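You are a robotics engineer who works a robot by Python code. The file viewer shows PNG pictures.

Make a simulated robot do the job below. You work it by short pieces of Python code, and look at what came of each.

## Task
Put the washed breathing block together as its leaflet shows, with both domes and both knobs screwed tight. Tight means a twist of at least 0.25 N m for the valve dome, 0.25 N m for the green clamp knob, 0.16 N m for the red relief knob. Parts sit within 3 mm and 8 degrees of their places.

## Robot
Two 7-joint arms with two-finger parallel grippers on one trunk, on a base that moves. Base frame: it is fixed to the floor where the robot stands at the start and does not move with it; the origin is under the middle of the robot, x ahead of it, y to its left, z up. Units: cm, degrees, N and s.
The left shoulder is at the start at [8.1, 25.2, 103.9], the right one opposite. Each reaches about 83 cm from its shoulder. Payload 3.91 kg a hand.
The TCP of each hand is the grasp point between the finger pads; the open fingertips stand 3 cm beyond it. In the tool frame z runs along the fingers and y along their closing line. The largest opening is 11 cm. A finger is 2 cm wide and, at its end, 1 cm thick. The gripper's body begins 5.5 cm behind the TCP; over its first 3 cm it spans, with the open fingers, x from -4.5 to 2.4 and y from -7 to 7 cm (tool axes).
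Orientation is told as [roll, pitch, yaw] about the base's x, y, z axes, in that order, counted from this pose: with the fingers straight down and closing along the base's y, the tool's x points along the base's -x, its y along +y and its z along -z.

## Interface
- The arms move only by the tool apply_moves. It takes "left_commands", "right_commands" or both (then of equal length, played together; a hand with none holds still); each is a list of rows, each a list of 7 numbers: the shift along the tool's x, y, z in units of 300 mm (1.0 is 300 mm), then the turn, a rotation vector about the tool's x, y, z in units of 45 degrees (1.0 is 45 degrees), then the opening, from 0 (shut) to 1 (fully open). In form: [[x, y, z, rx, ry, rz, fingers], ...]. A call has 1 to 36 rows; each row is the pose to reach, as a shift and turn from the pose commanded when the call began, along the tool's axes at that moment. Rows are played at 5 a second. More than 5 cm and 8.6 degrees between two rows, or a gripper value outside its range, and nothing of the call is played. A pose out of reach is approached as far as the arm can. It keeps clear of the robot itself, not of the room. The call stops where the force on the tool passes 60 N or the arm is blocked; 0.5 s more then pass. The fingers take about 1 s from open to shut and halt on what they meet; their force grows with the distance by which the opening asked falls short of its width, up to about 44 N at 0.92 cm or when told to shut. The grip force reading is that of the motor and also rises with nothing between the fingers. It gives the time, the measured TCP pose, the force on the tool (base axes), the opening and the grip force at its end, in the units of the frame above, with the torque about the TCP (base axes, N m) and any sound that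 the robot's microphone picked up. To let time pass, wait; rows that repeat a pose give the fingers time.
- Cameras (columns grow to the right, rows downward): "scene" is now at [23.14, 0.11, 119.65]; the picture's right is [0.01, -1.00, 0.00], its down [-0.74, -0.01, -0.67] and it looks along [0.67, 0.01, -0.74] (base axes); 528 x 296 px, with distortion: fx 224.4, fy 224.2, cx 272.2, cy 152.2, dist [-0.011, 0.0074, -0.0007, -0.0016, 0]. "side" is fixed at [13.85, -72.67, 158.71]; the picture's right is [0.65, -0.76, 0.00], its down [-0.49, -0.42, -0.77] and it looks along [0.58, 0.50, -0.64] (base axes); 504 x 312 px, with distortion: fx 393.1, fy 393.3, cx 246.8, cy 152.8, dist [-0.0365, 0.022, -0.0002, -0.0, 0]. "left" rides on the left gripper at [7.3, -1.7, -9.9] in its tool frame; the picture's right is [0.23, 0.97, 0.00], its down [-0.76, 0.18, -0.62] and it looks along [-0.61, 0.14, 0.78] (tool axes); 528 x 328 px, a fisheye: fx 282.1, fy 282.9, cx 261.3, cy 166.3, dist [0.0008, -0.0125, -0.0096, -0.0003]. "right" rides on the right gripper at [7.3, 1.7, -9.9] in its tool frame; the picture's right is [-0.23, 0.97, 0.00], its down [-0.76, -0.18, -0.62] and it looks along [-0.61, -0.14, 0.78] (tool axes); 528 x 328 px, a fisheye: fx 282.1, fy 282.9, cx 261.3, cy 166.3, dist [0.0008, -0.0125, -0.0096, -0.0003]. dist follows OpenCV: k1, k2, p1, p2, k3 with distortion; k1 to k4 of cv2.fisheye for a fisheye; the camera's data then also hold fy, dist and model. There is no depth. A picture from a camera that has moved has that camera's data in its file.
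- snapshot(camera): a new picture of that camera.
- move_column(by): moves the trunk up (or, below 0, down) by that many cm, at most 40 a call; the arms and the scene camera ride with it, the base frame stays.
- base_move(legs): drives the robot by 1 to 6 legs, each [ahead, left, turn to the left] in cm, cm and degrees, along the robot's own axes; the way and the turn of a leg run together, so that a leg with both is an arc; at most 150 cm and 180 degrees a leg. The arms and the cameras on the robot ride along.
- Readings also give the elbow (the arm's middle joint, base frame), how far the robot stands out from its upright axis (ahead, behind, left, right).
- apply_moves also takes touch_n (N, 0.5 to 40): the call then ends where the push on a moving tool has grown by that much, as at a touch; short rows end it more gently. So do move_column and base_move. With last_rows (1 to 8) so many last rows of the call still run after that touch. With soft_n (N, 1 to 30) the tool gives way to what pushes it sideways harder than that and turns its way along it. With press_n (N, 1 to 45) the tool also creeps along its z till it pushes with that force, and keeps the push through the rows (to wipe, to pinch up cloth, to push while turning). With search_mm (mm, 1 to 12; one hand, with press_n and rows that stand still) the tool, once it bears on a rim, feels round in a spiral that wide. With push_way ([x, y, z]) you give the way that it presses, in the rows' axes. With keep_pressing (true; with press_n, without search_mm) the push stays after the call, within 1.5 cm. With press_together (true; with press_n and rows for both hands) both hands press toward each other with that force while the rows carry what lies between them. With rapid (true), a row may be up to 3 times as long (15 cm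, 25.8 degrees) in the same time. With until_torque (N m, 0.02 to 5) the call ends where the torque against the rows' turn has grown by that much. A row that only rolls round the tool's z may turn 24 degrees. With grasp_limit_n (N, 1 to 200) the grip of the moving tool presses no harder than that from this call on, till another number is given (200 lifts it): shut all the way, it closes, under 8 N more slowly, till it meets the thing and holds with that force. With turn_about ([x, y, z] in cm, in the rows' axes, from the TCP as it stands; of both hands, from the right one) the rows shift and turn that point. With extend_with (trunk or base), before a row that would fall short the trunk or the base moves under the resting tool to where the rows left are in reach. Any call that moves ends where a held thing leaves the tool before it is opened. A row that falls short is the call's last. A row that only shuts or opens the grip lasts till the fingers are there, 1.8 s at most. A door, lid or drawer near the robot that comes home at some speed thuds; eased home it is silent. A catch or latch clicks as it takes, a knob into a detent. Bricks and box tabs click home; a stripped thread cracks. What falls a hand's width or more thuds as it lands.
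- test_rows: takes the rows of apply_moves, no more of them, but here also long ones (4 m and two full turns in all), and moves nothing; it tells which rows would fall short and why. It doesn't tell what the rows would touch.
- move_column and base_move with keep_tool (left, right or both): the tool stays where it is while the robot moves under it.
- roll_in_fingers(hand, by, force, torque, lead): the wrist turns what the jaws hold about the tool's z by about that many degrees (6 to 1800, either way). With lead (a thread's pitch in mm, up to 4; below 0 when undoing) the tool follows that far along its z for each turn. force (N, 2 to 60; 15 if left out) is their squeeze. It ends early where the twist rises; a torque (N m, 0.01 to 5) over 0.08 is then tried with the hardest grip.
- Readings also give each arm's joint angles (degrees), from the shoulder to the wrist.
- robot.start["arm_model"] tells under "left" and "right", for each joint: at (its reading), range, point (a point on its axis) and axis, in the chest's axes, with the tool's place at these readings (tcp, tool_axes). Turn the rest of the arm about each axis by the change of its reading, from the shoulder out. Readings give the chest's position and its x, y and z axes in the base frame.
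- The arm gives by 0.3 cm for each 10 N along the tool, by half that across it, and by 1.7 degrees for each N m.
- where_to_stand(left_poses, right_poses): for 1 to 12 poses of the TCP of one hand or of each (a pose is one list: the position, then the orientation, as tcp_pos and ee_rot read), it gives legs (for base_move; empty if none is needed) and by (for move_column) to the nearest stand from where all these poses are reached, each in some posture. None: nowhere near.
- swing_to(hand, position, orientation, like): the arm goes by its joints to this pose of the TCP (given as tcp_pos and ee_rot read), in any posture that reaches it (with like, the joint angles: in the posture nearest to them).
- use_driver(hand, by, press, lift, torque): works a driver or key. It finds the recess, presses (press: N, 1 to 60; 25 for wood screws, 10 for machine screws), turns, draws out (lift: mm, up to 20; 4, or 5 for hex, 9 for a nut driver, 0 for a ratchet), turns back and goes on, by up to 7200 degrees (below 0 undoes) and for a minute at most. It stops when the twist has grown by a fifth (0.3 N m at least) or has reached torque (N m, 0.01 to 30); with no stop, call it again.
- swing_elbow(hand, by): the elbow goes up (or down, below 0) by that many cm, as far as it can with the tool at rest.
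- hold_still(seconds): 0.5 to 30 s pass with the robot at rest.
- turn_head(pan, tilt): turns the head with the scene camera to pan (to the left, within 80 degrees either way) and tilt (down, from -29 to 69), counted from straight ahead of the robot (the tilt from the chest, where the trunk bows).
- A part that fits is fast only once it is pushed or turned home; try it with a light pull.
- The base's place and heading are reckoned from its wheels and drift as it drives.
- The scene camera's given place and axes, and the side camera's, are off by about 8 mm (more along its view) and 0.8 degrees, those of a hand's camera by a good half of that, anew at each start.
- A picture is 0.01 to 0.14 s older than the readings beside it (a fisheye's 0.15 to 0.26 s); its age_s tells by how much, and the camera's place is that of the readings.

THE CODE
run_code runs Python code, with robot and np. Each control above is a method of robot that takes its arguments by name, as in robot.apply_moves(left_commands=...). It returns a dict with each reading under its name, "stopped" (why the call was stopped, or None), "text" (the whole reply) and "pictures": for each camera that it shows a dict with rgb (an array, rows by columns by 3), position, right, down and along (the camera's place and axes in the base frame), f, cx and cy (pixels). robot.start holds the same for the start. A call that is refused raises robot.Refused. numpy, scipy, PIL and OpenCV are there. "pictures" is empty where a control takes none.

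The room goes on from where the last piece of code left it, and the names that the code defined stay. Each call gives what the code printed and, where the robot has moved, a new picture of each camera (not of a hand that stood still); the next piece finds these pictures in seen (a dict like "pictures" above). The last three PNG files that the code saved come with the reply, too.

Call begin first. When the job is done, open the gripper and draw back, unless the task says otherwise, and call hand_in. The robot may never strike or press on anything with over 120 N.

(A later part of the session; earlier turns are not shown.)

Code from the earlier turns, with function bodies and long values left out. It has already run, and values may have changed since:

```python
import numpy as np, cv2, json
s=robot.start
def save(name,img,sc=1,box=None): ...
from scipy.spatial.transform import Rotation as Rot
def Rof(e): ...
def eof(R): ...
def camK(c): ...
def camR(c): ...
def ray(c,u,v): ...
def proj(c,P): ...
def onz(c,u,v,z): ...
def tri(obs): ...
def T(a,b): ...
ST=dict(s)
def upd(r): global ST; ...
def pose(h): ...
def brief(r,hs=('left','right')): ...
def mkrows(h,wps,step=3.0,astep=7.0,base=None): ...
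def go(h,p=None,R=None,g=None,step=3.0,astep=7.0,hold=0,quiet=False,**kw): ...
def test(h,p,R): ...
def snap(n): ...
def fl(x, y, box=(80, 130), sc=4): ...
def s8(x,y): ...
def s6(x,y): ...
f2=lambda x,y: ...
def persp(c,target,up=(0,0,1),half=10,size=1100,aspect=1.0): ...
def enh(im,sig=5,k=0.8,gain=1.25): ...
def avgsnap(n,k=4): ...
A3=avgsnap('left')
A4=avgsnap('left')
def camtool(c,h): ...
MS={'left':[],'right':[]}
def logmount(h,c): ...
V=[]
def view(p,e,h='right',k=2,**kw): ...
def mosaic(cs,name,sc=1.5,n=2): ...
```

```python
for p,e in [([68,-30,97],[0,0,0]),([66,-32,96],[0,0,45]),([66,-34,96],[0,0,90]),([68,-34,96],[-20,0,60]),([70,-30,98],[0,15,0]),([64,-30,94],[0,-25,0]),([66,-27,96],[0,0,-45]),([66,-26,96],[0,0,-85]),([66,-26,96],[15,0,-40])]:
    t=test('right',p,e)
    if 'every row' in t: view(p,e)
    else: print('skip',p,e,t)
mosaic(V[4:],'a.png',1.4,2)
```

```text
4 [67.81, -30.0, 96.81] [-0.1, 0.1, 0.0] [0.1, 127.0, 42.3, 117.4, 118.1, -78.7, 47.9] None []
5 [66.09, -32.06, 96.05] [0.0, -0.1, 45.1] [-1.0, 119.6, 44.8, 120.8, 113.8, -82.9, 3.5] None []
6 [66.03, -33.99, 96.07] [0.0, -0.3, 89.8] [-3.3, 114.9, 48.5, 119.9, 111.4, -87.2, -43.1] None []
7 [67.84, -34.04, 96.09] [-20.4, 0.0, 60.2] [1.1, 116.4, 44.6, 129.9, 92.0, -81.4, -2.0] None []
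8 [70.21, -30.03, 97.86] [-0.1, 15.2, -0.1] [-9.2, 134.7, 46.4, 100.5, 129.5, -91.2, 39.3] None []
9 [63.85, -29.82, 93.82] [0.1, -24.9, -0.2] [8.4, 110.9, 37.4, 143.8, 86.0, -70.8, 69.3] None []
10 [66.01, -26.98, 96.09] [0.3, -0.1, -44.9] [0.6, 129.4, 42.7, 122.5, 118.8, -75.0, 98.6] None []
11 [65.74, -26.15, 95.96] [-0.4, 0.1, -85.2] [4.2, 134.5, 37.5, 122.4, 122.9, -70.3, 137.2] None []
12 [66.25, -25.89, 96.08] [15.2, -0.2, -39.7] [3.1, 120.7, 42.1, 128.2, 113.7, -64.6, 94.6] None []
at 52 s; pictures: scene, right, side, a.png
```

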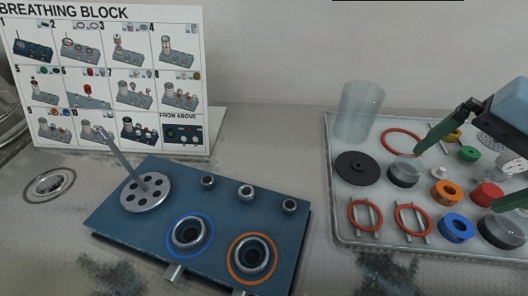

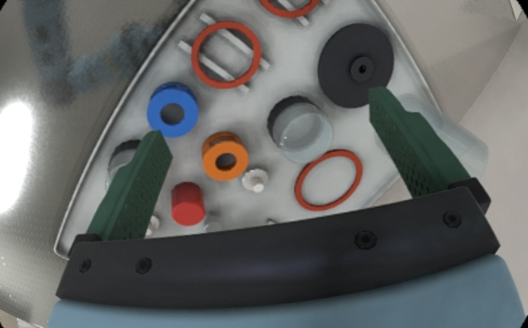

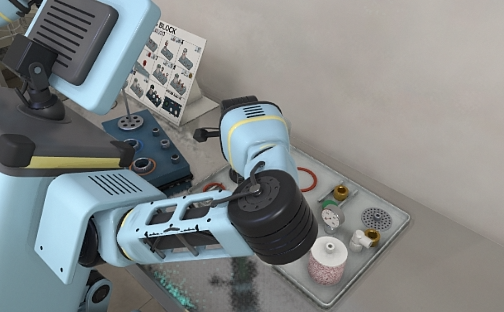

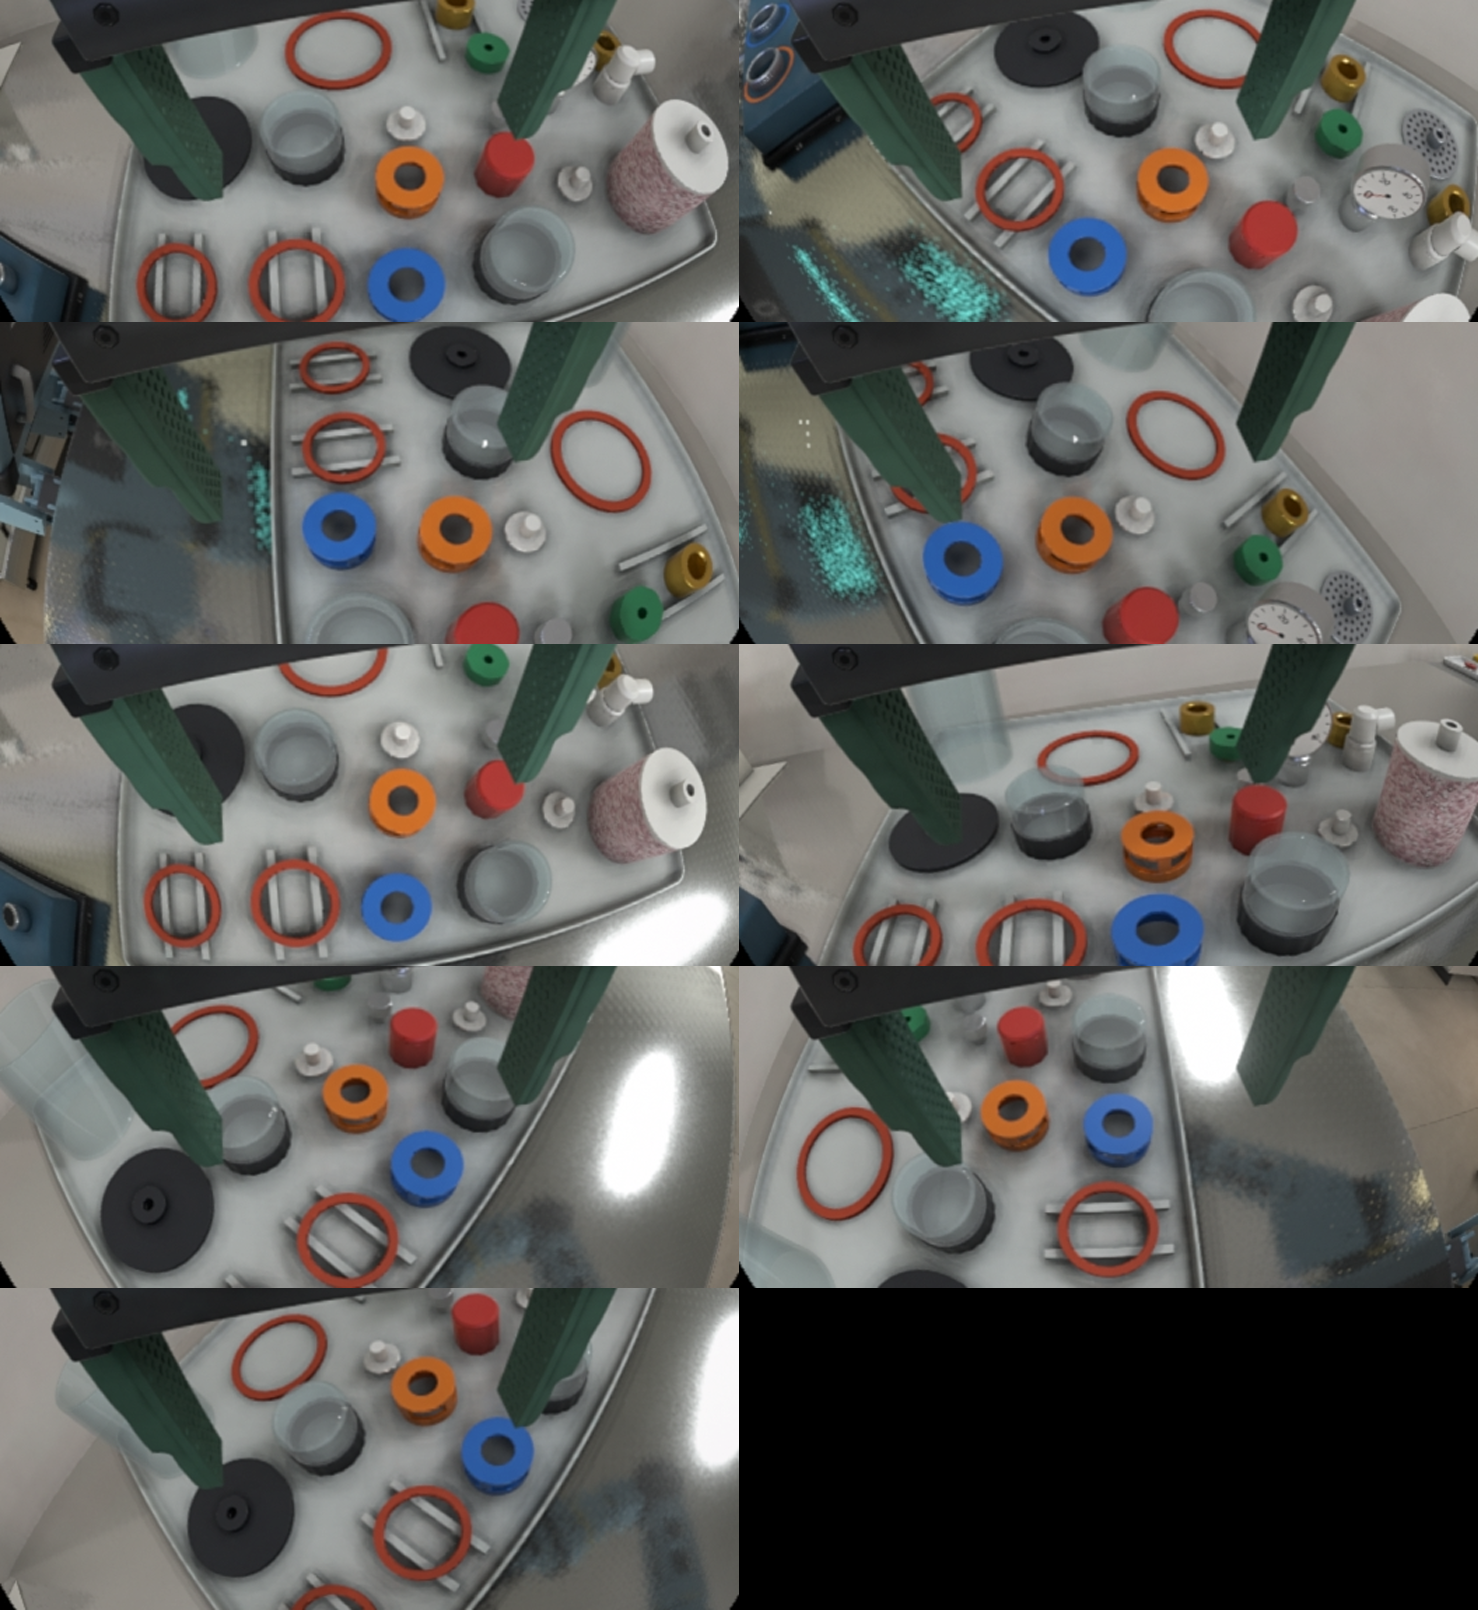

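```python
from scipy.optimize import least_squares
from scipy.ndimage import map_coordinates
DL={'right':np.zeros(6),'left':np.zeros(6)}
def cor(c,d):
    R=camR(c);U,_,Vt=np.linalg.svd(R);R=U@Vt
    R2=R@Rot.from_rotvec(np.radians(d[3:6])).as_matrix()
    o=dict(c);o['position']=np.array(c['position'])+R@d[:3];o['right'],o['down'],o['along']=R2.T;return o
def rays(c,uv):
    p=np.asarray(uv,float).reshape(-1,1,2)
    q=(cv2.fisheye.undistortPoints if c['model']=='fisheye' else cv2.undistortPoints)(p,camK(c),np.array(c['dist'],float)).reshape(-1,2)
    d=np.c_[q,np.ones(len(q))];return d/np.linalg.norm(d,axis=1)[:,None]
def samp(im,uv):
    uv=np.asarray(uv);return map_coordinates(im,[uv[...,1],uv[...,0]],order=1,cval=np.nan)
def ringobs(c,x,y,z,R,w=0.8,n=48,ch=None):
    im=c['rgb'].astype(float);red=im[...,0]-(im[...,1]+im[...,2])/2 if ch is None else ch(im);g=im.mean(2)
    grn=im[...,1]-im[...,0]
    out=[];rs=np.linspace(R-w,R+w,41)
    for a in np.linspace(0,2*np.pi,n,endpoint=False):
        P=np.c_[x+rs*np.cos(a),y+rs*np.sin(a),np.full(41,z)];uv=proj(c,P)
        if uv[:,1].max()>235-0.1*uv[:,0].mean(): continue
        pr=samp(red,uv)
        if np.isnan(pr).any() or pr.max()<55 or max(pr[0],pr[-1])>0.25*pr.max() or samp(grn,uv).max()>12: continue
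        ww=np.clip(pr-0.35*pr.max(),0,0.4*pr.max());out.append((uv*ww[:,None]).sum(0)/ww.sum())
    return np.array(out).reshape(-1,2)
def circres(c,dirs,x,y,z,R):
    o=np.array(c['position']);d=dirs@camR(c).T;t=(z-o[2])/d[:,2];P=o+d*t[:,None]
    e=P[:,:2]-[x,y];r=np.linalg.norm(e,axis=1);tg=np.c_[-e[:,1]/r,e[:,0]/r,np.zeros(len(r))];nr=np.c_[e/r[:,None],np.zeros(len(r))]
    m=np.cross(d,tg);m/=np.linalg.norm(m,axis=1)[:,None]
    return (r-R)*np.abs((m*nr).sum(1))/t*c['f']
def f28(x,y): return 527-((x+.5)/2.8-.5),327-(98+(y+.5)/2.8-.5)
print(tri([(V[0],*f28(533,532)),(V[1],*f28(183,1190-644))]),tri([(V[0],*f28(766,513)),(V[1],*f28(348,1205-644))]),tri([(V[0],*f28(790,99)),(V[3],*f28(676,988-644))]))
RG=np.array([[*onz(V[0],*f28(533,532),82.5),2.55],[*onz(V[0],*f28(766,513),82.5),2.55],[*onz(V[0],*f28(790,99),82.0),4.0]]);print(RG)
d=np.zeros(6)
for it,w in enumerate([1.3,1.0,0.8,0.7]):
    O=[(i,j,rays(c,o)) for i,c in enumerate(V) for j in range(3) for o in [ringobs(cor(c,d),*RG[j],w=w)] if len(o)>8]
    def res(p):
        cs=[cor(c,p[:6]) for c in V];return np.concatenate([circres(cs[i],o,*p[6+4*j:10+4*j]) for i,j,o in O])
    f=least_squares(res,np.r_[d,RG.ravel()],loss='soft_l1',f_scale=0.5);d=f.x[:6];RG=f.x[6:].reshape(3,4)
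    print(len(O),len(f.fun),f.fun.std(),d,RG.ravel())
print(np.sqrt(np.diag(np.linalg.inv(f.jac.T@f.jac)))*f.fun.std()*3)
k=0
for i,j,o in O:
    e=f.fun[k:k+len(o)];k+=len(o);print(i,j,len(o),round(np.sqrt((e**2).mean()),2),end=' | ')
DL['right']=d.copy()
```

```text
(array([ 66.91, -15.89,  80.88]), array([0.12, 0.12])) (array([ 65.97, -24.53,  81.09]), array([0.16, 0.16])) (array([ 86.14, -30.99,  80.39]), array([0.11, 0.11]))
[[ 66.34 -16.24  82.5    2.55]
 [ 65.47 -24.4   82.5    2.55]
 [ 84.73 -30.43  82.     4.  ]]
29 864 1.1179881170937105 [-0.2   0.16 -0.06 -0.26  0.39 -0.59] [ 66.79 -16.13  81.36   2.82  65.97 -24.72  81.39   2.82  86.63 -30.95  80.84   4.58]
30 1074 1.0552827930304114 [-0.2  -0.03 -0.18 -0.69  0.36 -0.4 ] [ 66.79 -16.09  81.36   2.81  65.99 -24.68  81.32   2.84  86.71 -31.    80.9    4.6 ]
29 987 0.9337706924091855 [-0.17  0.12 -0.13 -0.39  0.3  -0.49] [ 66.79 -16.11  81.38   2.82  65.99 -24.7   81.35   2.83  86.77 -31.01  80.82   4.61]
26 837 0.6807226735347145 [-0.07  0.37 -0.08  0.08  0.14 -0.84] [ 66.75 -16.15  81.39   2.81  65.96 -24.75  81.44   2.83  86.84 -30.99  80.66   4.63]
[0.12 0.19 0.11 0.35 0.22 0.25 0.06 0.08 0.11 0.03 0.03 0.04 0.11 0.02 0.1  0.08 0.16 0.04]
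0 0 48 0.48 | 0 1 48 0.45 | 0 2 31 0.28 | 1 0 37 0.51 | 1 1 35 0.79 | 1 2 23 0.16 | 2 2 19 0.83 | 3 2 15 0.98 | 4 0 37 0.55 | 4 1 35 0.52 | 4 2 22 0.37 | 5 1 43 1.39 | 6 0 31 0.53 | 6 1 48 0.42 | 6 2 14 1.06 | 8 0 48 0.35 | 8 1 48 0.29 | 8 2 10 0.09 | 9 0 33 0.13 | 9 1 31 0.21 | 10 1 26 1.95 | 11 1 48 0.26 | 11 2 36 0.22 | 12 0 13 1.35 | 12 1 48 0.69 | 12 2 10 0.59 |
at 52 s; pictures: none, as the robot has not moved
```

```python
r=go('right',[66,-27,96],[0,0,-45],hold=1,quiet=True)
cs=[snap('right') for i in range(3)]
upd(robot.hold_still(seconds=0.5));cs.append(snap('right'))
upd(robot.hold_still(seconds=1));cs.append(snap('right'))
upd(robot.hold_still(seconds=2));cs.append(snap('right'))
for c in cs+[V[10]]:
    cc=cor(c,d);o=rays(c,ringobs(cc,*RG[1],w=1.0))
    ff=least_squares(lambda p:circres(cc,o,p[0],p[1],RG[1][2],p[2]),RG[1][[0,1,3]])
    print(c['position'],np.round(c['along'],4).tolist(),c['age_s'],len(o),np.round(ff.x,3).tolist(),ff.fun.std())
```

```text
[ 61.89 -20.62 105.99] [0.326, -0.5316, -0.7817] 0.196 40 [65.959, -24.665, 2.843] 0.09289319786100206
[ 61.89 -20.62 105.99] [0.326, -0.5316, -0.7817] 0.196 40 [65.959, -24.665, 2.843] 0.08745238185331186
[ 61.89 -20.62 105.99] [0.326, -0.5316, -0.7817] 0.196 40 [65.959, -24.665, 2.843] 0.09097030264247045
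[ 61.88 -20.62 105.99] [0.327, -0.5311, -0.7817] 0.171 40 [65.933, -24.67, 2.843] 0.07698791605013444
[ 61.88 -20.62 106.  ] [0.3271, -0.5309, -0.7818] 0.169 40 [65.941, -24.662, 2.843] 0.0914105297550583
[ 61.88 -20.62 105.99] [0.3271, -0.5309, -0.7818] 0.197 40 [65.939, -24.66, 2.842] 0.08775427619134366
[ 61.9  -20.62 105.92] [0.3329, -0.5276, -0.7815] 0.175 40 [65.958, -24.374, 2.823] 0.13946720738552237
at 57 s; pictures: scene, right, side
```

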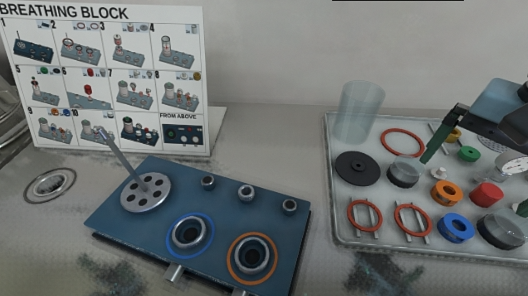

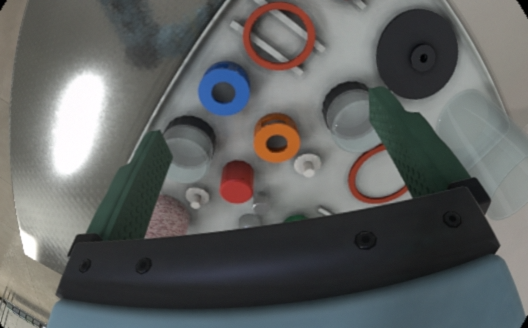

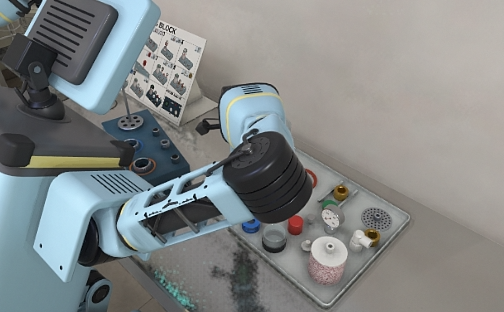

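```python
Vold=V;V=[]
def view(p,e,h='right',k=2,**kw):
    r=go(h,p,e,quiet=True,**kw);msg=[l for l in r['text'].split('\n') if 'reach' in l];st=r['stopped']
    r=upd(robot.hold_still(seconds=1))
    c=avgsnap(h,k);logmount(h,c);V.append(c);c['h']=h;c['q']=r[h+'_joint angles']
    print(len(V)-1,r[h+'_tcp_pos'],r[h+'_ee_rot'],r[h+'_joint angles'],st,msg)
    return c
for p,e in [([66,-26,96],[15,0,-40]),([66,-24,96],[0,0,-85]),([66,-22,92],[0,0,-45]),([64,-26,94],[0,-25,0]),([66,-22,92],[0,0,0]),([70,-26,98],[0,15,0]),([66,-28,94],[0,0,45]),([68,-30,96],[-20,0,60]),([68,-30,96],[0,0,90]),([67,-24,92],[0,0,120]),([70,-26,100],[0,0,60]),([66,-24,100],[0,0,0]),([66,-40,100],[0,0,0]),([78,-46,100],[0,0,0]),([82,-42,97],[0,0,0]),([78,-32,101],[0,0,0])]:
    t=test('right',p,e)
    if 'every row' in t: view(p,e)
    else: print('skip',p,e,t)
def calib(d,RG,V):
  for it,w in enumerate([1.0,0.9,0.8]):
    O=[(i,j,rays(c,o)) for i,c in enumerate(V) for j in range(3) for o in [ringobs(cor(c,d),*RG[j],w=w)] if len(o)>8]
    def res(p):
        cs=[cor(c,p[:6]) for c in V];return np.concatenate([circres(cs[i],o,*p[6+4*j:10+4*j]) for i,j,o in O])
    f=least_squares(res,np.r_[d,RG.ravel()],loss='soft_l1',f_scale=0.5);d=f.x[:6];RG=f.x[6:].reshape(3,4)
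    print(len(O),len(f.fun),f.fun.std(),d,RG.ravel())
  print(np.sqrt(np.diag(np.linalg.inv(f.jac.T@f.jac)))*f.fun.std()*3)
  k=0
  for i,j,o in O:
    e=f.fun[k:k+len(o)];k+=len(o);print(i,j,len(o),round(np.sqrt((e**2).mean()),2),end=' | ')
  return d,RG
d,RG=calib(d,RG,V)
```

```text
0 [65.91, -25.96, 96.05] [14.9, -0.1, -40.1] [2.5, 120.0, 42.9, 128.8, 113.1, -65.3, 95.7] None []
1 [66.04, -24.17, 95.87] [0.2, 0.0, -84.9] [2.6, 137.5, 39.3, 122.4, 123.5, -68.3, 139.3] None []
2 [65.92, -21.92, 91.97] [0.3, 0.3, -45.1] [-9.3, 136.1, 47.9, 124.5, 114.9, -68.4, 108.6] None []
3 [64.22, -25.86, 94.14] [-0.6, -24.8, 0.2] [1.3, 120.4, 44.8, 143.6, 86.8, -68.2, 78.1] None []
4 [66.05, -21.98, 91.9] [0.5, 0.2, 0.2] [-10.7, 135.4, 49.1, 124.2, 114.2, -69.3, 63.3] None []
5 [70.26, -26.0, 98.29] [0.0, 14.8, 0.3] [-12.6, 137.7, 52.1, 101.0, 130.1, -90.5, 44.4] None []
6 [65.66, -27.99, 93.66] [-0.1, 0.1, 44.8] [-10.6, 122.4, 53.2, 124.3, 110.8, -80.9, 12.5] None []
7 [67.99, -30.06, 96.34] [-19.7, 0.2, 60.0] [-6.3, 121.5, 53.7, 129.9, 94.1, -82.8, 4.3] None []
8 [67.91, -29.98, 95.81] [-0.3, 0.1, 90.0] [-11.1, 121.6, 55.7, 118.1, 111.7, -85.0, -38.0] None []
9 [67.15, -24.0, 91.91] [0.1, 0.0, 119.8] [-19.6, 128.8, 59.5, 122.3, 108.8, -78.4, -56.9] None []
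10 [69.89, -26.02, 99.85] [0.0, -0.2, 60.1] [-8.2, 131.5, 56.0, 111.2, 119.7, -84.4, -8.3] None []
11 [66.01, -24.04, 100.23] [-0.1, 0.1, 0.0] [1.1, 134.3, 48.8, 118.9, 125.0, -78.7, 55.3] None []
12 [65.99, -39.98, 100.15] [-0.1, 0.1, 0.0] [9.7, 111.9, 39.5, 113.3, 113.7, -94.2, 35.9] None []
13 [78.1, -45.89, 100.31] [0.1, -0.2, 0.0] [-7.6, 126.9, 41.2, 79.6, 117.6, -88.8, 14.1] None []
14 [82.11, -41.99, 96.69] [0.0, 0.0, 0.0] [-16.1, 134.2, 42.9, 74.7, 120.1, -83.2, 15.7] None []
15 [77.72, -32.14, 100.91] [0.0, 0.0, 0.0] [-7.7, 137.3, 45.2, 90.5, 123.6, -83.7, 32.1] None []
38 1438 0.594824351265373 [-0.32  0.2   0.21 -0.07  0.72 -0.22] [ 66.82 -16.25  81.57   2.78  66.03 -24.71  81.56   2.78  86.54 -30.95  80.85   4.56]
38 1459 0.5866277510157681 [-0.32  0.23  0.21 -0.02  0.72 -0.21] [ 66.82 -16.25  81.58   2.78  66.03 -24.71  81.57   2.78  86.52 -30.96  80.86   4.55]
38 1431 0.5737496172054536 [-0.35  0.25  0.21  0.02  0.77 -0.17] [ 66.82 -16.25  81.59   2.78  66.03 -24.71  81.58   2.78  86.51 -30.95  80.87   4.55]
[0.05 0.09 0.07 0.17 0.12 0.09 0.03 0.04 0.08 0.02 0.02 0.02 0.08 0.01 0.06 0.04 0.09 0.02]
0 0 15 0.46 | 0 1 48 0.39 | 0 2 33 0.46 | 1 1 48 0.41 | 1 2 24 0.77 | 2 0 31 0.65 | 2 1 48 0.47 | 3 0 30 0.67 | 3 1 33 0.51 | 3 2 14 0.87 | 4 0 45 0.81 | 4 1 48 0.93 | 5 0 48 0.45 | 5 1 48 0.62 | 5 2 11 0.41 | 6 0 35 0.5 | 6 1 48 0.52 | 6 2 11 0.14 | 7 0 15 0.71 | 7 1 36 0.73 | 7 2 35 0.69 | 8 0 48 0.54 | 8 1 48 0.59 | 8 2 41 0.58 | 9 0 48 0.23 | 9 1 48 0.83 | 10 0 47 0.48 | 10 1 41 0.43 | 10 2 41 0.45 | 11 0 48 0.53 | 11 1 48 0.8 | 11 2 34 0.2 | 12 0 48 0.2 | 12 1 42 0.28 | 12 2 35 0.42 | 13 2 27 0.36 | 14 2 35 1.08 | 15 2 48 0.14 |
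at 97 s; pictures: scene, right, side
```

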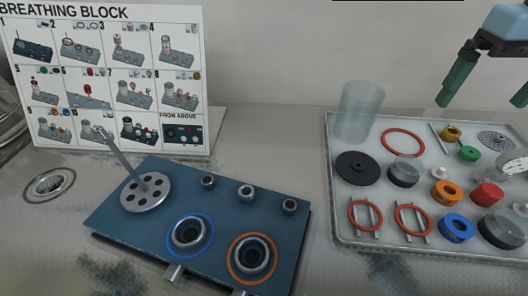

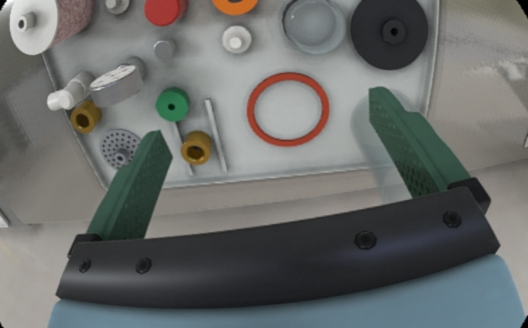

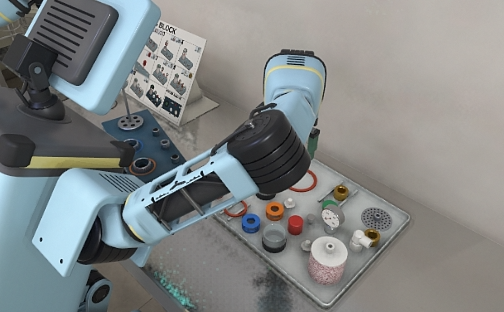

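```python
OP=[(i,j,o) for i,c in enumerate(V) for j in range(3) for o in [ringobs(cor(c,d),*RG[j],w=0.9)] if len(o)>8]
def intr(c,k):
    o=dict(c);o['f']=c['f']*(1+k[0]/100);o['fy']=c['fy']*(1+k[1]/100);o['cx']=c['cx']+k[2];o['cy']=c['cy']+k[3];o['dist']=np.array(c['dist'])+[k[4]/100,0,0,0];return o
def res(p):
    cs=[intr(cor(c,p[:6]),p[18:23]) for c in V];return np.concatenate([circres(cs[i],rays(cs[i],o),*p[6+4*j:10+4*j]) for i,j,o in OP])
f=least_squares(res,np.r_[d,RG.ravel(),np.zeros(5)]);print(f.fun.std(),f.x)
OD=[(i,j,rays(V[i],o)) for i,j,o in OP]
def res2(p):
    pv=p[18:].reshape(-1,6)
    cs=[cor(cor(c,pv[i]),p[:6]) for i,c in enumerate(V)]
    return np.concatenate([circres(cs[i],o,*p[6+4*j:10+4*j])/0.3 for i,j,o in OD]+[(pv/[.04,.04,.04,.1,.1,.1]).ravel()])
f2_=least_squares(res2,np.r_[d,RG.ravel(),np.zeros(6*len(V))]);print(f2_.fun[:-6*len(V)].std()*.3,f2_.x[:18]);print(f2_.x[18:].reshape(-1,6))
print(np.sqrt(np.diag(np.linalg.inv(f2_.jac.T@f2_.jac)))[:18])
t=np.array([m[0] for m in MS['right']]);print(t.mean(0),t.std(0),len(t))
rr=Rot.from_matrix([m[1] for m in MS['right']]);print(np.round(rr.mean().as_matrix().T,4).tolist(),np.degrees((rr*rr.mean().inv()).as_rotvec()).std(0))
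```

```text
0.5642472754174354 [ -0.31   0.21   0.48   0.63   0.38  -0.31  66.8  -16.26  81.63   2.78  66.02 -24.71  81.6    2.78  86.51 -30.94  80.93   4.55  -0.91  -1.44  -1.69
  -3.64   0.52]
0.09471041039197041 [ -0.2    0.09   0.12  -0.38   0.49  -0.35  66.8  -16.23  81.56   2.79  66.01 -24.72  81.59   2.79  86.58 -30.97  80.87   4.56]
[[ 0.    0.03  0.02 -0.03 -0.02 -0.06]
 [-0.03  0.01 -0.03  0.   -0.09  0.04]
 [-0.05  0.02  0.03 -0.05 -0.06 -0.1 ]
 [-0.05  0.02 -0.02 -0.08 -0.05 -0.06]
 [ 0.04  0.02  0.03 -0.03  0.07  0.02]
 [ 0.03 -0.02 -0.03  0.04  0.11 -0.02]
 [ 0.   -0.03  0.03  0.1  -0.03 -0.  ]
 [ 0.    0.05  0.01 -0.06  0.02  0.15]
 [-0.04 -0.01  0.04  0.   -0.03 -0.08]
 [ 0.01 -0.03 -0.07  0.02  0.01 -0.07]
 [ 0.01 -0.05  0.02  0.12  0.08  0.  ]
 [ 0.06 -0.04 -0.01  0.09  0.04  0.18]
 [ 0.03  0.   -0.05 -0.01  0.06  0.  ]
 [ 0.01  0.02  0.01 -0.09 -0.    0.04]
 [-0.05 -0.    0.   -0.01 -0.16 -0.06]
 [ 0.02  0.    0.01 -0.02  0.05  0.01]]
[0.02 0.05 0.07 0.05 0.07 0.08 0.03 0.03 0.08 0.01 0.02 0.02 0.08 0.01 0.04 0.04 0.09 0.01]
[ 7.37  1.68 -9.87] [0.09 0.08 0.1 ] 29
[[-0.2271, 0.9739, 0.0002], [-0.7615, -0.1774, -0.6234], [-0.6071, -0.1417, 0.7819]] [0.07 0.05 0.09]
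at 97 s; pictures: none, as the robot has not moved
```

```python
DL['right']=f2_.x[:6].copy();RG=f2_.x[6:18].reshape(3,4).copy()
MT={'right':(np.array([7.345,1.69,-9.88]),rr.mean().as_matrix())}
def toolcam(c,h='right'):
    o=dict(c);o['position']=MT[h][0];o['right'],o['down'],o['along']=MT[h][1].T;return cor(o,DL[h])
def overlay(c,polys,name=None,sc=4,box=None,flip=True,cols=None,gain=1.0):
    x0,y0,x1,y1=box or (0,0,c['rgb'].shape[1],c['rgb'].shape[0])
    im=cv2.resize(np.ascontiguousarray(c['rgb'][y0:y1,x0:x1]),None,fx=sc,fy=sc,interpolation=cv2.INTER_CUBIC)
    if gain!=1: im=np.clip(255*(im/255.)**(1/gain),0,255).astype(np.uint8)
    for k,P in enumerate(polys):
        uv=(proj(c,P)-[x0,y0]+.5)*sc-.5;col=(cols[k] if cols else [(255,255,0),(0,255,255),(255,0,255),(0,255,0)][k%4])
        if len(uv)==1: cv2.drawMarker(im,tuple(int(round(x)) for x in uv[0]),col,cv2.MARKER_CROSS,12,1)
        else: cv2.polylines(im,[np.round(uv*16).astype(np.int32)],False,col,1,cv2.LINE_AA,4)
    if flip: im=im[::-1,::-1]
    if name: save(name,im)
    return im
def seg(*P,n=8): return np.vstack([np.linspace(P[i],P[i+1],n) for i in range(len(P)-1)])
def fing(w): return [seg([1,s*w/2,-3],[1,s*w/2,3],[-1,s*w/2,3],[-1,s*w/2,-3]) for s in(1,-1)]+[seg([1,s*w/2,3],[1,s*(w/2+1),3],[1,s*(w/2+1),0]) for s in (1,-1)]
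c=toolcam(V[-1]);overlay(c,fing(11.0),'a.png',4,(70,60,470,250),gain=1.5)
r=go('right',None,None,g=0.15,hold=2);upd(robot.hold_still(seconds=.5));FC=avgsnap('right');c=toolcam(FC);overlay(c,fing(ST['right_gripper_width']),'b.png',7,(170,70,370,240),gain=1.5)
```

```text
right pos [77.72, -32.14, 100.91] rot [0.0, 0.0, 0.0] F [-0.6, 0.5, 0.4] T [-0.01, 0.02, -0.03] w 1.68 gf 0.1 q [-7.7, 137.3, 45.2, 90.5, 123.6, -83.7, 32.1]
t 98.7 stopped None ["right joints allow a turn about the tool's z of: [140.0, -210.0]"]
at 99 s; pictures: scene, right, side, a.png, b.png
```

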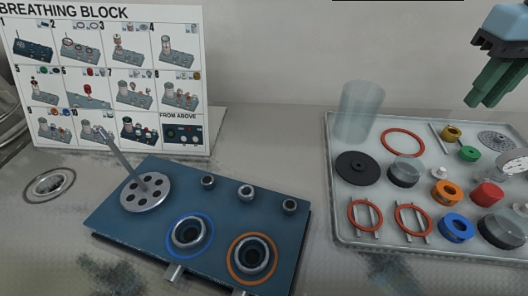

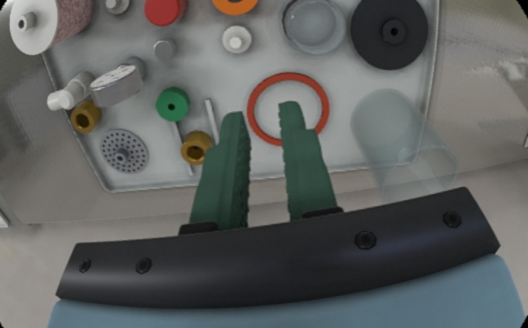

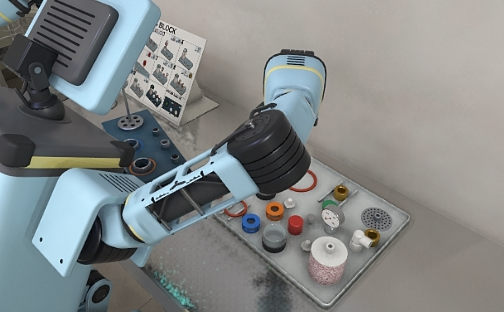

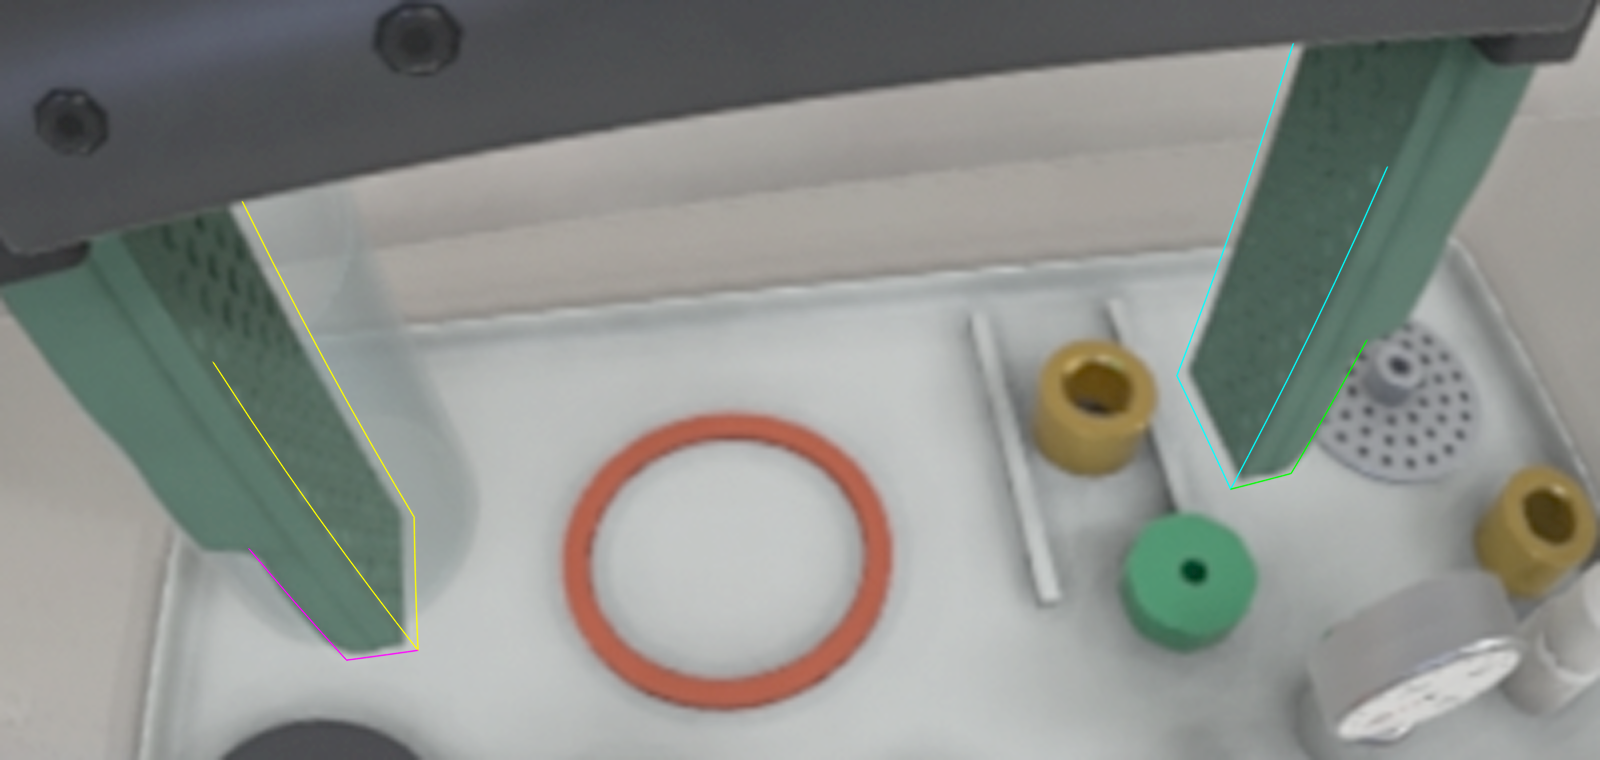

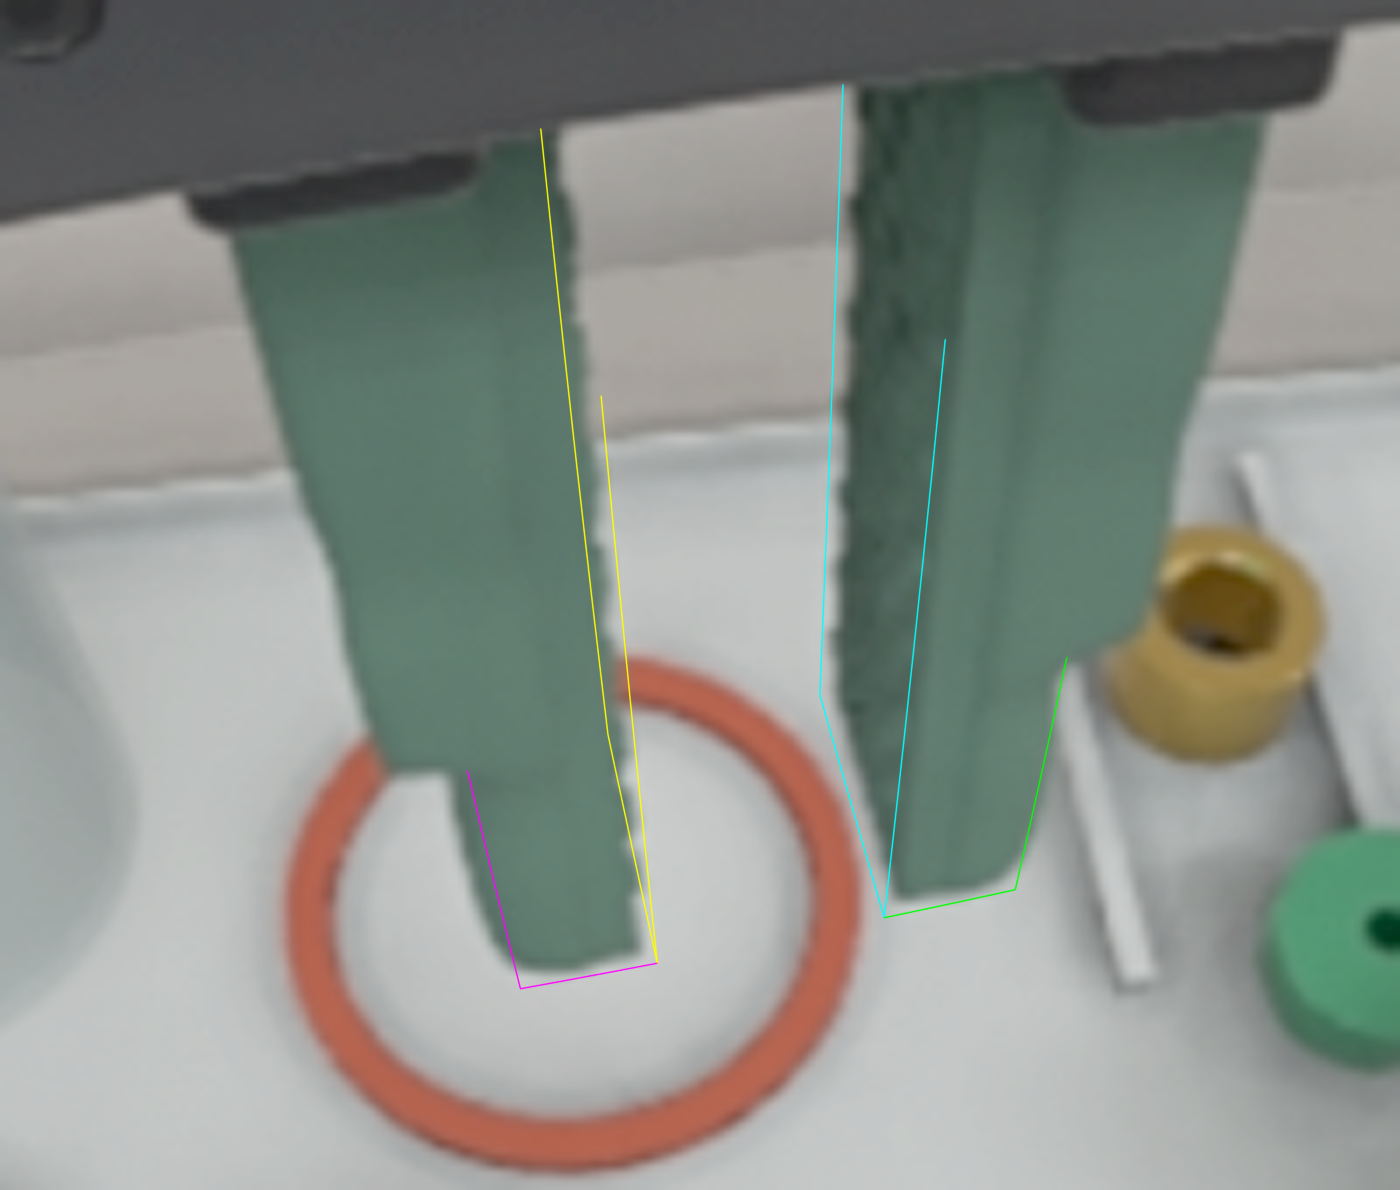

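```python
go('right',[68,-18,101],[0,0,0],g=1.0)
for p,e in [([60,-2,97],[0,0,0]),([58,2,90],[0,0,0]),([60,12,90],[0,0,0]),([60,12,90],[0,0,60]),([67,20.7,90],[0,0,60]),([67,20.7,108],[0,0,60]),([67,20.7,116],[0,0,60]),([68,10,90],[0,0,0])]:
    print(p,e,test('right',p,e))
```

```text
right pos [68.1, -18.34, 101.02] rot [0.0, 0.2, 0.0] F [0.6, 0.5, -0.3] T [0.01, -0.01, -0.01] w 11.03 gf 0.0 q [-8.7, 141.7, 60.5, 112.4, 124.8, -81.0, 61.5]
t 101.0 stopped None ["right joints allow a turn about the tool's z of: [110.0, -240.0]"]
[60, -2, 97] [0, 0, 0] right hand would fall short: row 2, 3, 4 (row 2: joint 2 at its end (1 is at the shoulder); short by 1.1 cm and 0.0 degrees; another posture of the arm reaches the last pose; with extend_with the robot looks for a place from which the rows are in reach)
[58, 2, 90] [0, 0, 0] right hand would fall short: row 3, 4, 5, 6 (row 3: joint 2 at its end (1 is at the shoulder); short by 3.5 cm and 1.0 degrees; another posture of the arm reaches the last pose; with extend_with the robot looks for a place from which the rows are in reach)
[60, 12, 90] [0, 0, 0] right hand would fall short: row 2, 3, 4, 5, 6, 7 (row 2: joint 2 at its end (1 is at the shoulder); short by 2.0 cm and 0.0 degrees; another posture of the arm reaches the last pose; with extend_with the robot looks for a place from which the rows are in reach)
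[60, 12, 90] [0, 0, 60] right hand would fall short: row 2, 3, 4, 5, 6, 7, 8 (row 2: joint 2 at its end (1 is at the shoulder); short by 0.8 cm and 1.0 degrees; another posture of the arm reaches the last pose; with extend_with the robot looks for a place from which the rows are in reach)
[67, 20.7, 90] [0, 0, 60] right hand would fall short: row 2, 3, 4, 5, 6, 7, 8, 9 (row 2: joint 2 at its end (1 is at the shoulder); short by 2.4 cm and 4.0 degrees; no clear posture reaches the last pose from here; it does with the base 7.1 cm ahead and 7.1 to the left; it does with the tool turned by [29.0, 8.0, 0.0] degrees about the base axes; with extend_with the robot looks for a place from which the rows are in reach)
[67, 20.7, 108] [0, 0, 60] right hand would fall short: row 2, 3, 4, 5, 6, 7, 8 (row 2: joint 2 at its end (1 is at the shoulder); short by 3.9 cm and 6.0 degrees; no clear posture reaches the last pose from here; it does with the base 0.0 cm ahead and 10.0 to the left; with extend_with the robot looks for a place from which the rows are in reach)
[67, 20.7, 116] [0, 0, 60] right hand would fall short: row 2, 3, 4, 5, 6, 7, 8, 9 (row 2: joint 2 at its end (1 is at the shoulder); short by 3.1 cm and 5.0 degrees; no clear posture reaches the last pose from here; it does with the base 7.1 cm ahead and 7.1 to the left and the trunk moved by 15.0; with extend_with the robot looks for a place from which the rows are in reach)
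[68, 10, 90] [0, 0, 0] right hand would fall short: row 2, 3, 4, 5, 6, 7 (row 2: joint 2 at its end (1 is at the shoulder); short by 1.8 cm and 0.0 degrees; another posture of the arm reaches the last pose; with extend_with the robot looks for a place from which the rows are in reach)
at 101 s; pictures: scene, right, side
```

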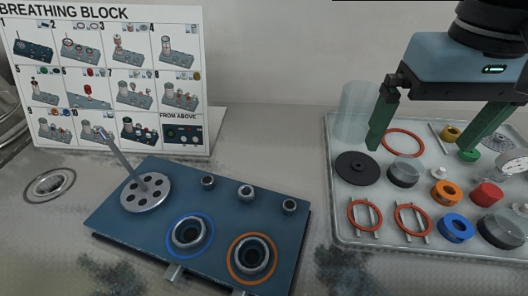

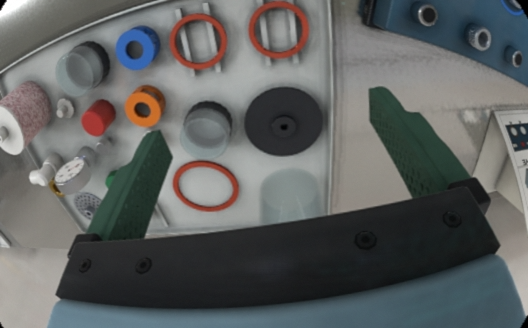

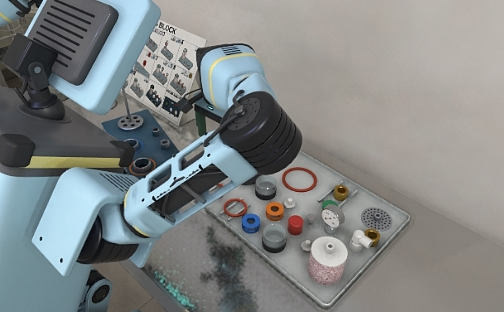

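```python
AM=s['arm_model']
def fk(h,q,full=False):
    m=AM[h];Rm=np.eye(3);t=np.zeros(3);pts=[];axs=[]
    for i in range(7):
        a=np.array(m['axis'][i]);a=a/np.linalg.norm(a);p=np.array(m['point'][i]);pts.append(Rm@p+t);axs.append(Rm@a)
        Ri=Rot.from_rotvec(a*np.radians(q[i]-m['at'][i])).as_matrix()
        t=Rm@(p-Ri@p)+t;Rm=Rm@Ri
    P=Rm@np.array(m['tcp'])+t;RR=Rm@np.array(m['tool_axes']).T
    return (P,RR,np.array(pts),np.array(axs)) if full else (P,RR)
def chest(): return np.array(ST['chest position']),np.array(ST['chest axes']).T
for h in('left','right'):
    P,RR=fk(h,ST[h+'_joint angles']);cp,cR=chest();print(cp+cR@P,eof(cR@RR),ST[h+'_tcp_pos'],ST[h+'_ee_rot'])
go('right',[58,-38,104],[0,0,60])
go('right',[52,-40,102],[-25,0,100])
c=snap('right');save('a.png',c['rgb'][::-1,::-1],2.5);RB3=c
```

```text
[ 65.59  46.62 108.72] [  0.67  -6.21 -12.  ] [65.47, 46.67, 108.83] [0.6, -6.3, -11.9]
[ 68.09 -18.28 100.93] [-0.07  0.23  0.02] [68.1, -18.34, 101.02] [0.0, 0.2, 0.0]
right pos [58.0, -37.86, 103.86] rot [-0.2, -0.4, 60.0] F [0.5, 0.1, -0.5] T [-0.02, -0.03, -0.05] w 11.03 gf 0.1 q [3.7, 101.0, 63.8, 125.3, 118.3, -109.9, -11.2]
t 103.4 stopped None ["right joints allow a turn about the tool's z of: [180.0, -160.0]"]
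right pos [51.87, -39.95, 102.27] rot [-24.8, 0.1, 99.9] F [0.1, 0.2, -0.7] T [-0.01, 0.0, 0.01] w 11.03 gf 0.1 q [14.1, 73.6, 72.7, 144.5, 109.6, -112.7, -53.9]
t 105.2 stopped None ["right joints allow a turn about the tool's z of: [230.0, -120.0]"]
at 105 s; pictures: scene, right, side, a.png
```

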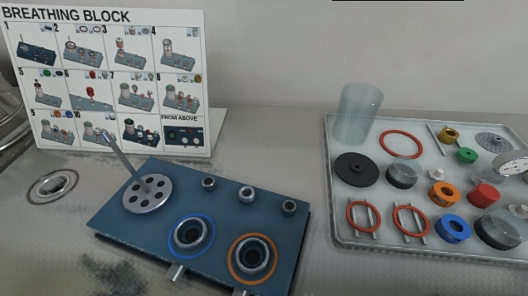

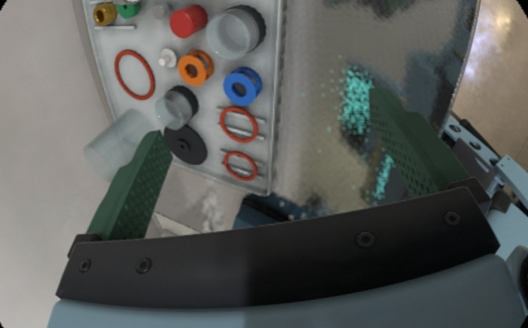

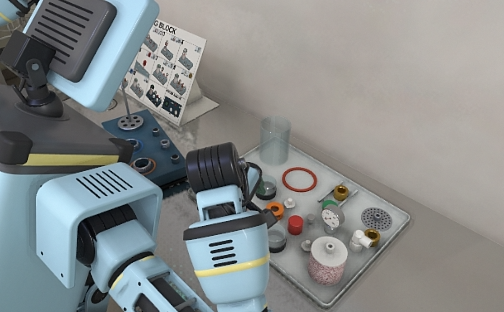

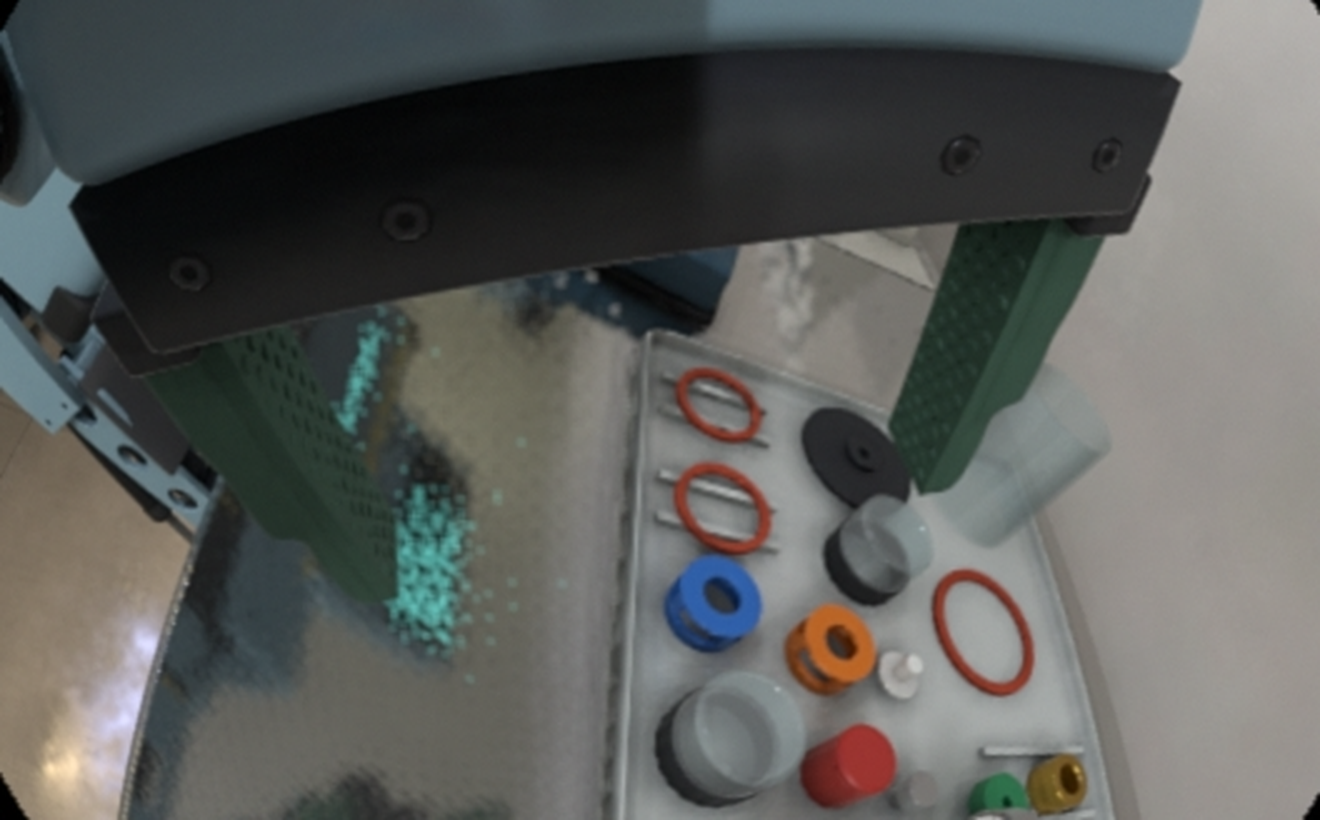

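```python
print(ST['right_elbow'])
go('right',[58,-36,104],[0,0,100])
go('right',[60,-34,103],[15,0,110]);print(ST['right_elbow'])
c=snap('right');save('a.png',c['rgb'][::-1,::-1],2.5);RB3=c
r=upd(robot.move_column(by=8));print(r['text'])
c=snap('right');save('b.png',c['rgb'][::-1,::-1],2.5);RB4=c
```

```text
[30.58, -58.06, 97.77]
right pos [58.2, -35.78, 103.68] rot [0.4, -0.1, 100.0] F [0.4, 0.0, 0.6] T [-0.01, 0.01, 0.06] w 11.03 gf 0.0 q [3.3, 104.6, 63.3, 126.1, 120.4, -107.1, -48.1]
t 106.5 stopped None ["right joints allow a turn about the tool's z of: [220.0, -120.0]"]
right pos [59.88, -34.03, 103.14] rot [14.7, 0.4, 110.1] F [0.1, -0.6, -0.1] T [-0.02, -0.03, 0.0] w 11.03 gf 0.0 q [-2.0, 116.8, 58.9, 118.5, 125.9, -108.9, -58.1]
t 107.5 stopped None ["right joints allow a turn about the tool's z of: [250.0, -110.0]"]
[43.32, -53.69, 116.72]
clock: 109.0
left_tcp_pos: [65.4, 46.9, 116.51]
left_ee_rot: [0.6, -6.3, -11.9]
left_wrist_force: [-0.8, -0.5, 0.2]
left_ft_torque: [-0.02, 0.02, 0.02]
left_gripper_width: 11.02
left_grip_force: 0.1
left_joint angles: [160.6, 74.9, -97.3, 98.3, -75.5, 115.1, -165.7]
left_elbow: [39.13, 56.31, 118.92]
right_tcp_pos: [59.92, -34.06, 110.96]
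right_ee_rot: [14.6, 0.3, 110.0]
right_wrist_force: [0.2, 0.5, -0.2]
right_ft_torque: [-0.02, -0.01, 0.01]
right_gripper_width: 11.03
right_grip_force: 0.1
right_joint angles: [6.5, 124.7, 39.4, 116.0, 129.5, -100.2, -66.3]
right_elbow: [40.07, -51.76, 129.32]
trunk travel left (down, up): [-37.8, 13.6]
robot x, y, heading: [23.63, -0.46, -0.3]
stands out: [46.8, 29.8, 63.0, 59.5]
chest position: [28.67, -0.16, 112.25]
chest axes: [[0.8773, 0.0006, -0.4799], [-0.0007, 1.0, 0.0], [0.4799, 0.0003, 0.8773]]
head pan, tilt: [0.0, 46.9]
at 109 s; pictures: scene, right, left, side, a.png, b.png
```

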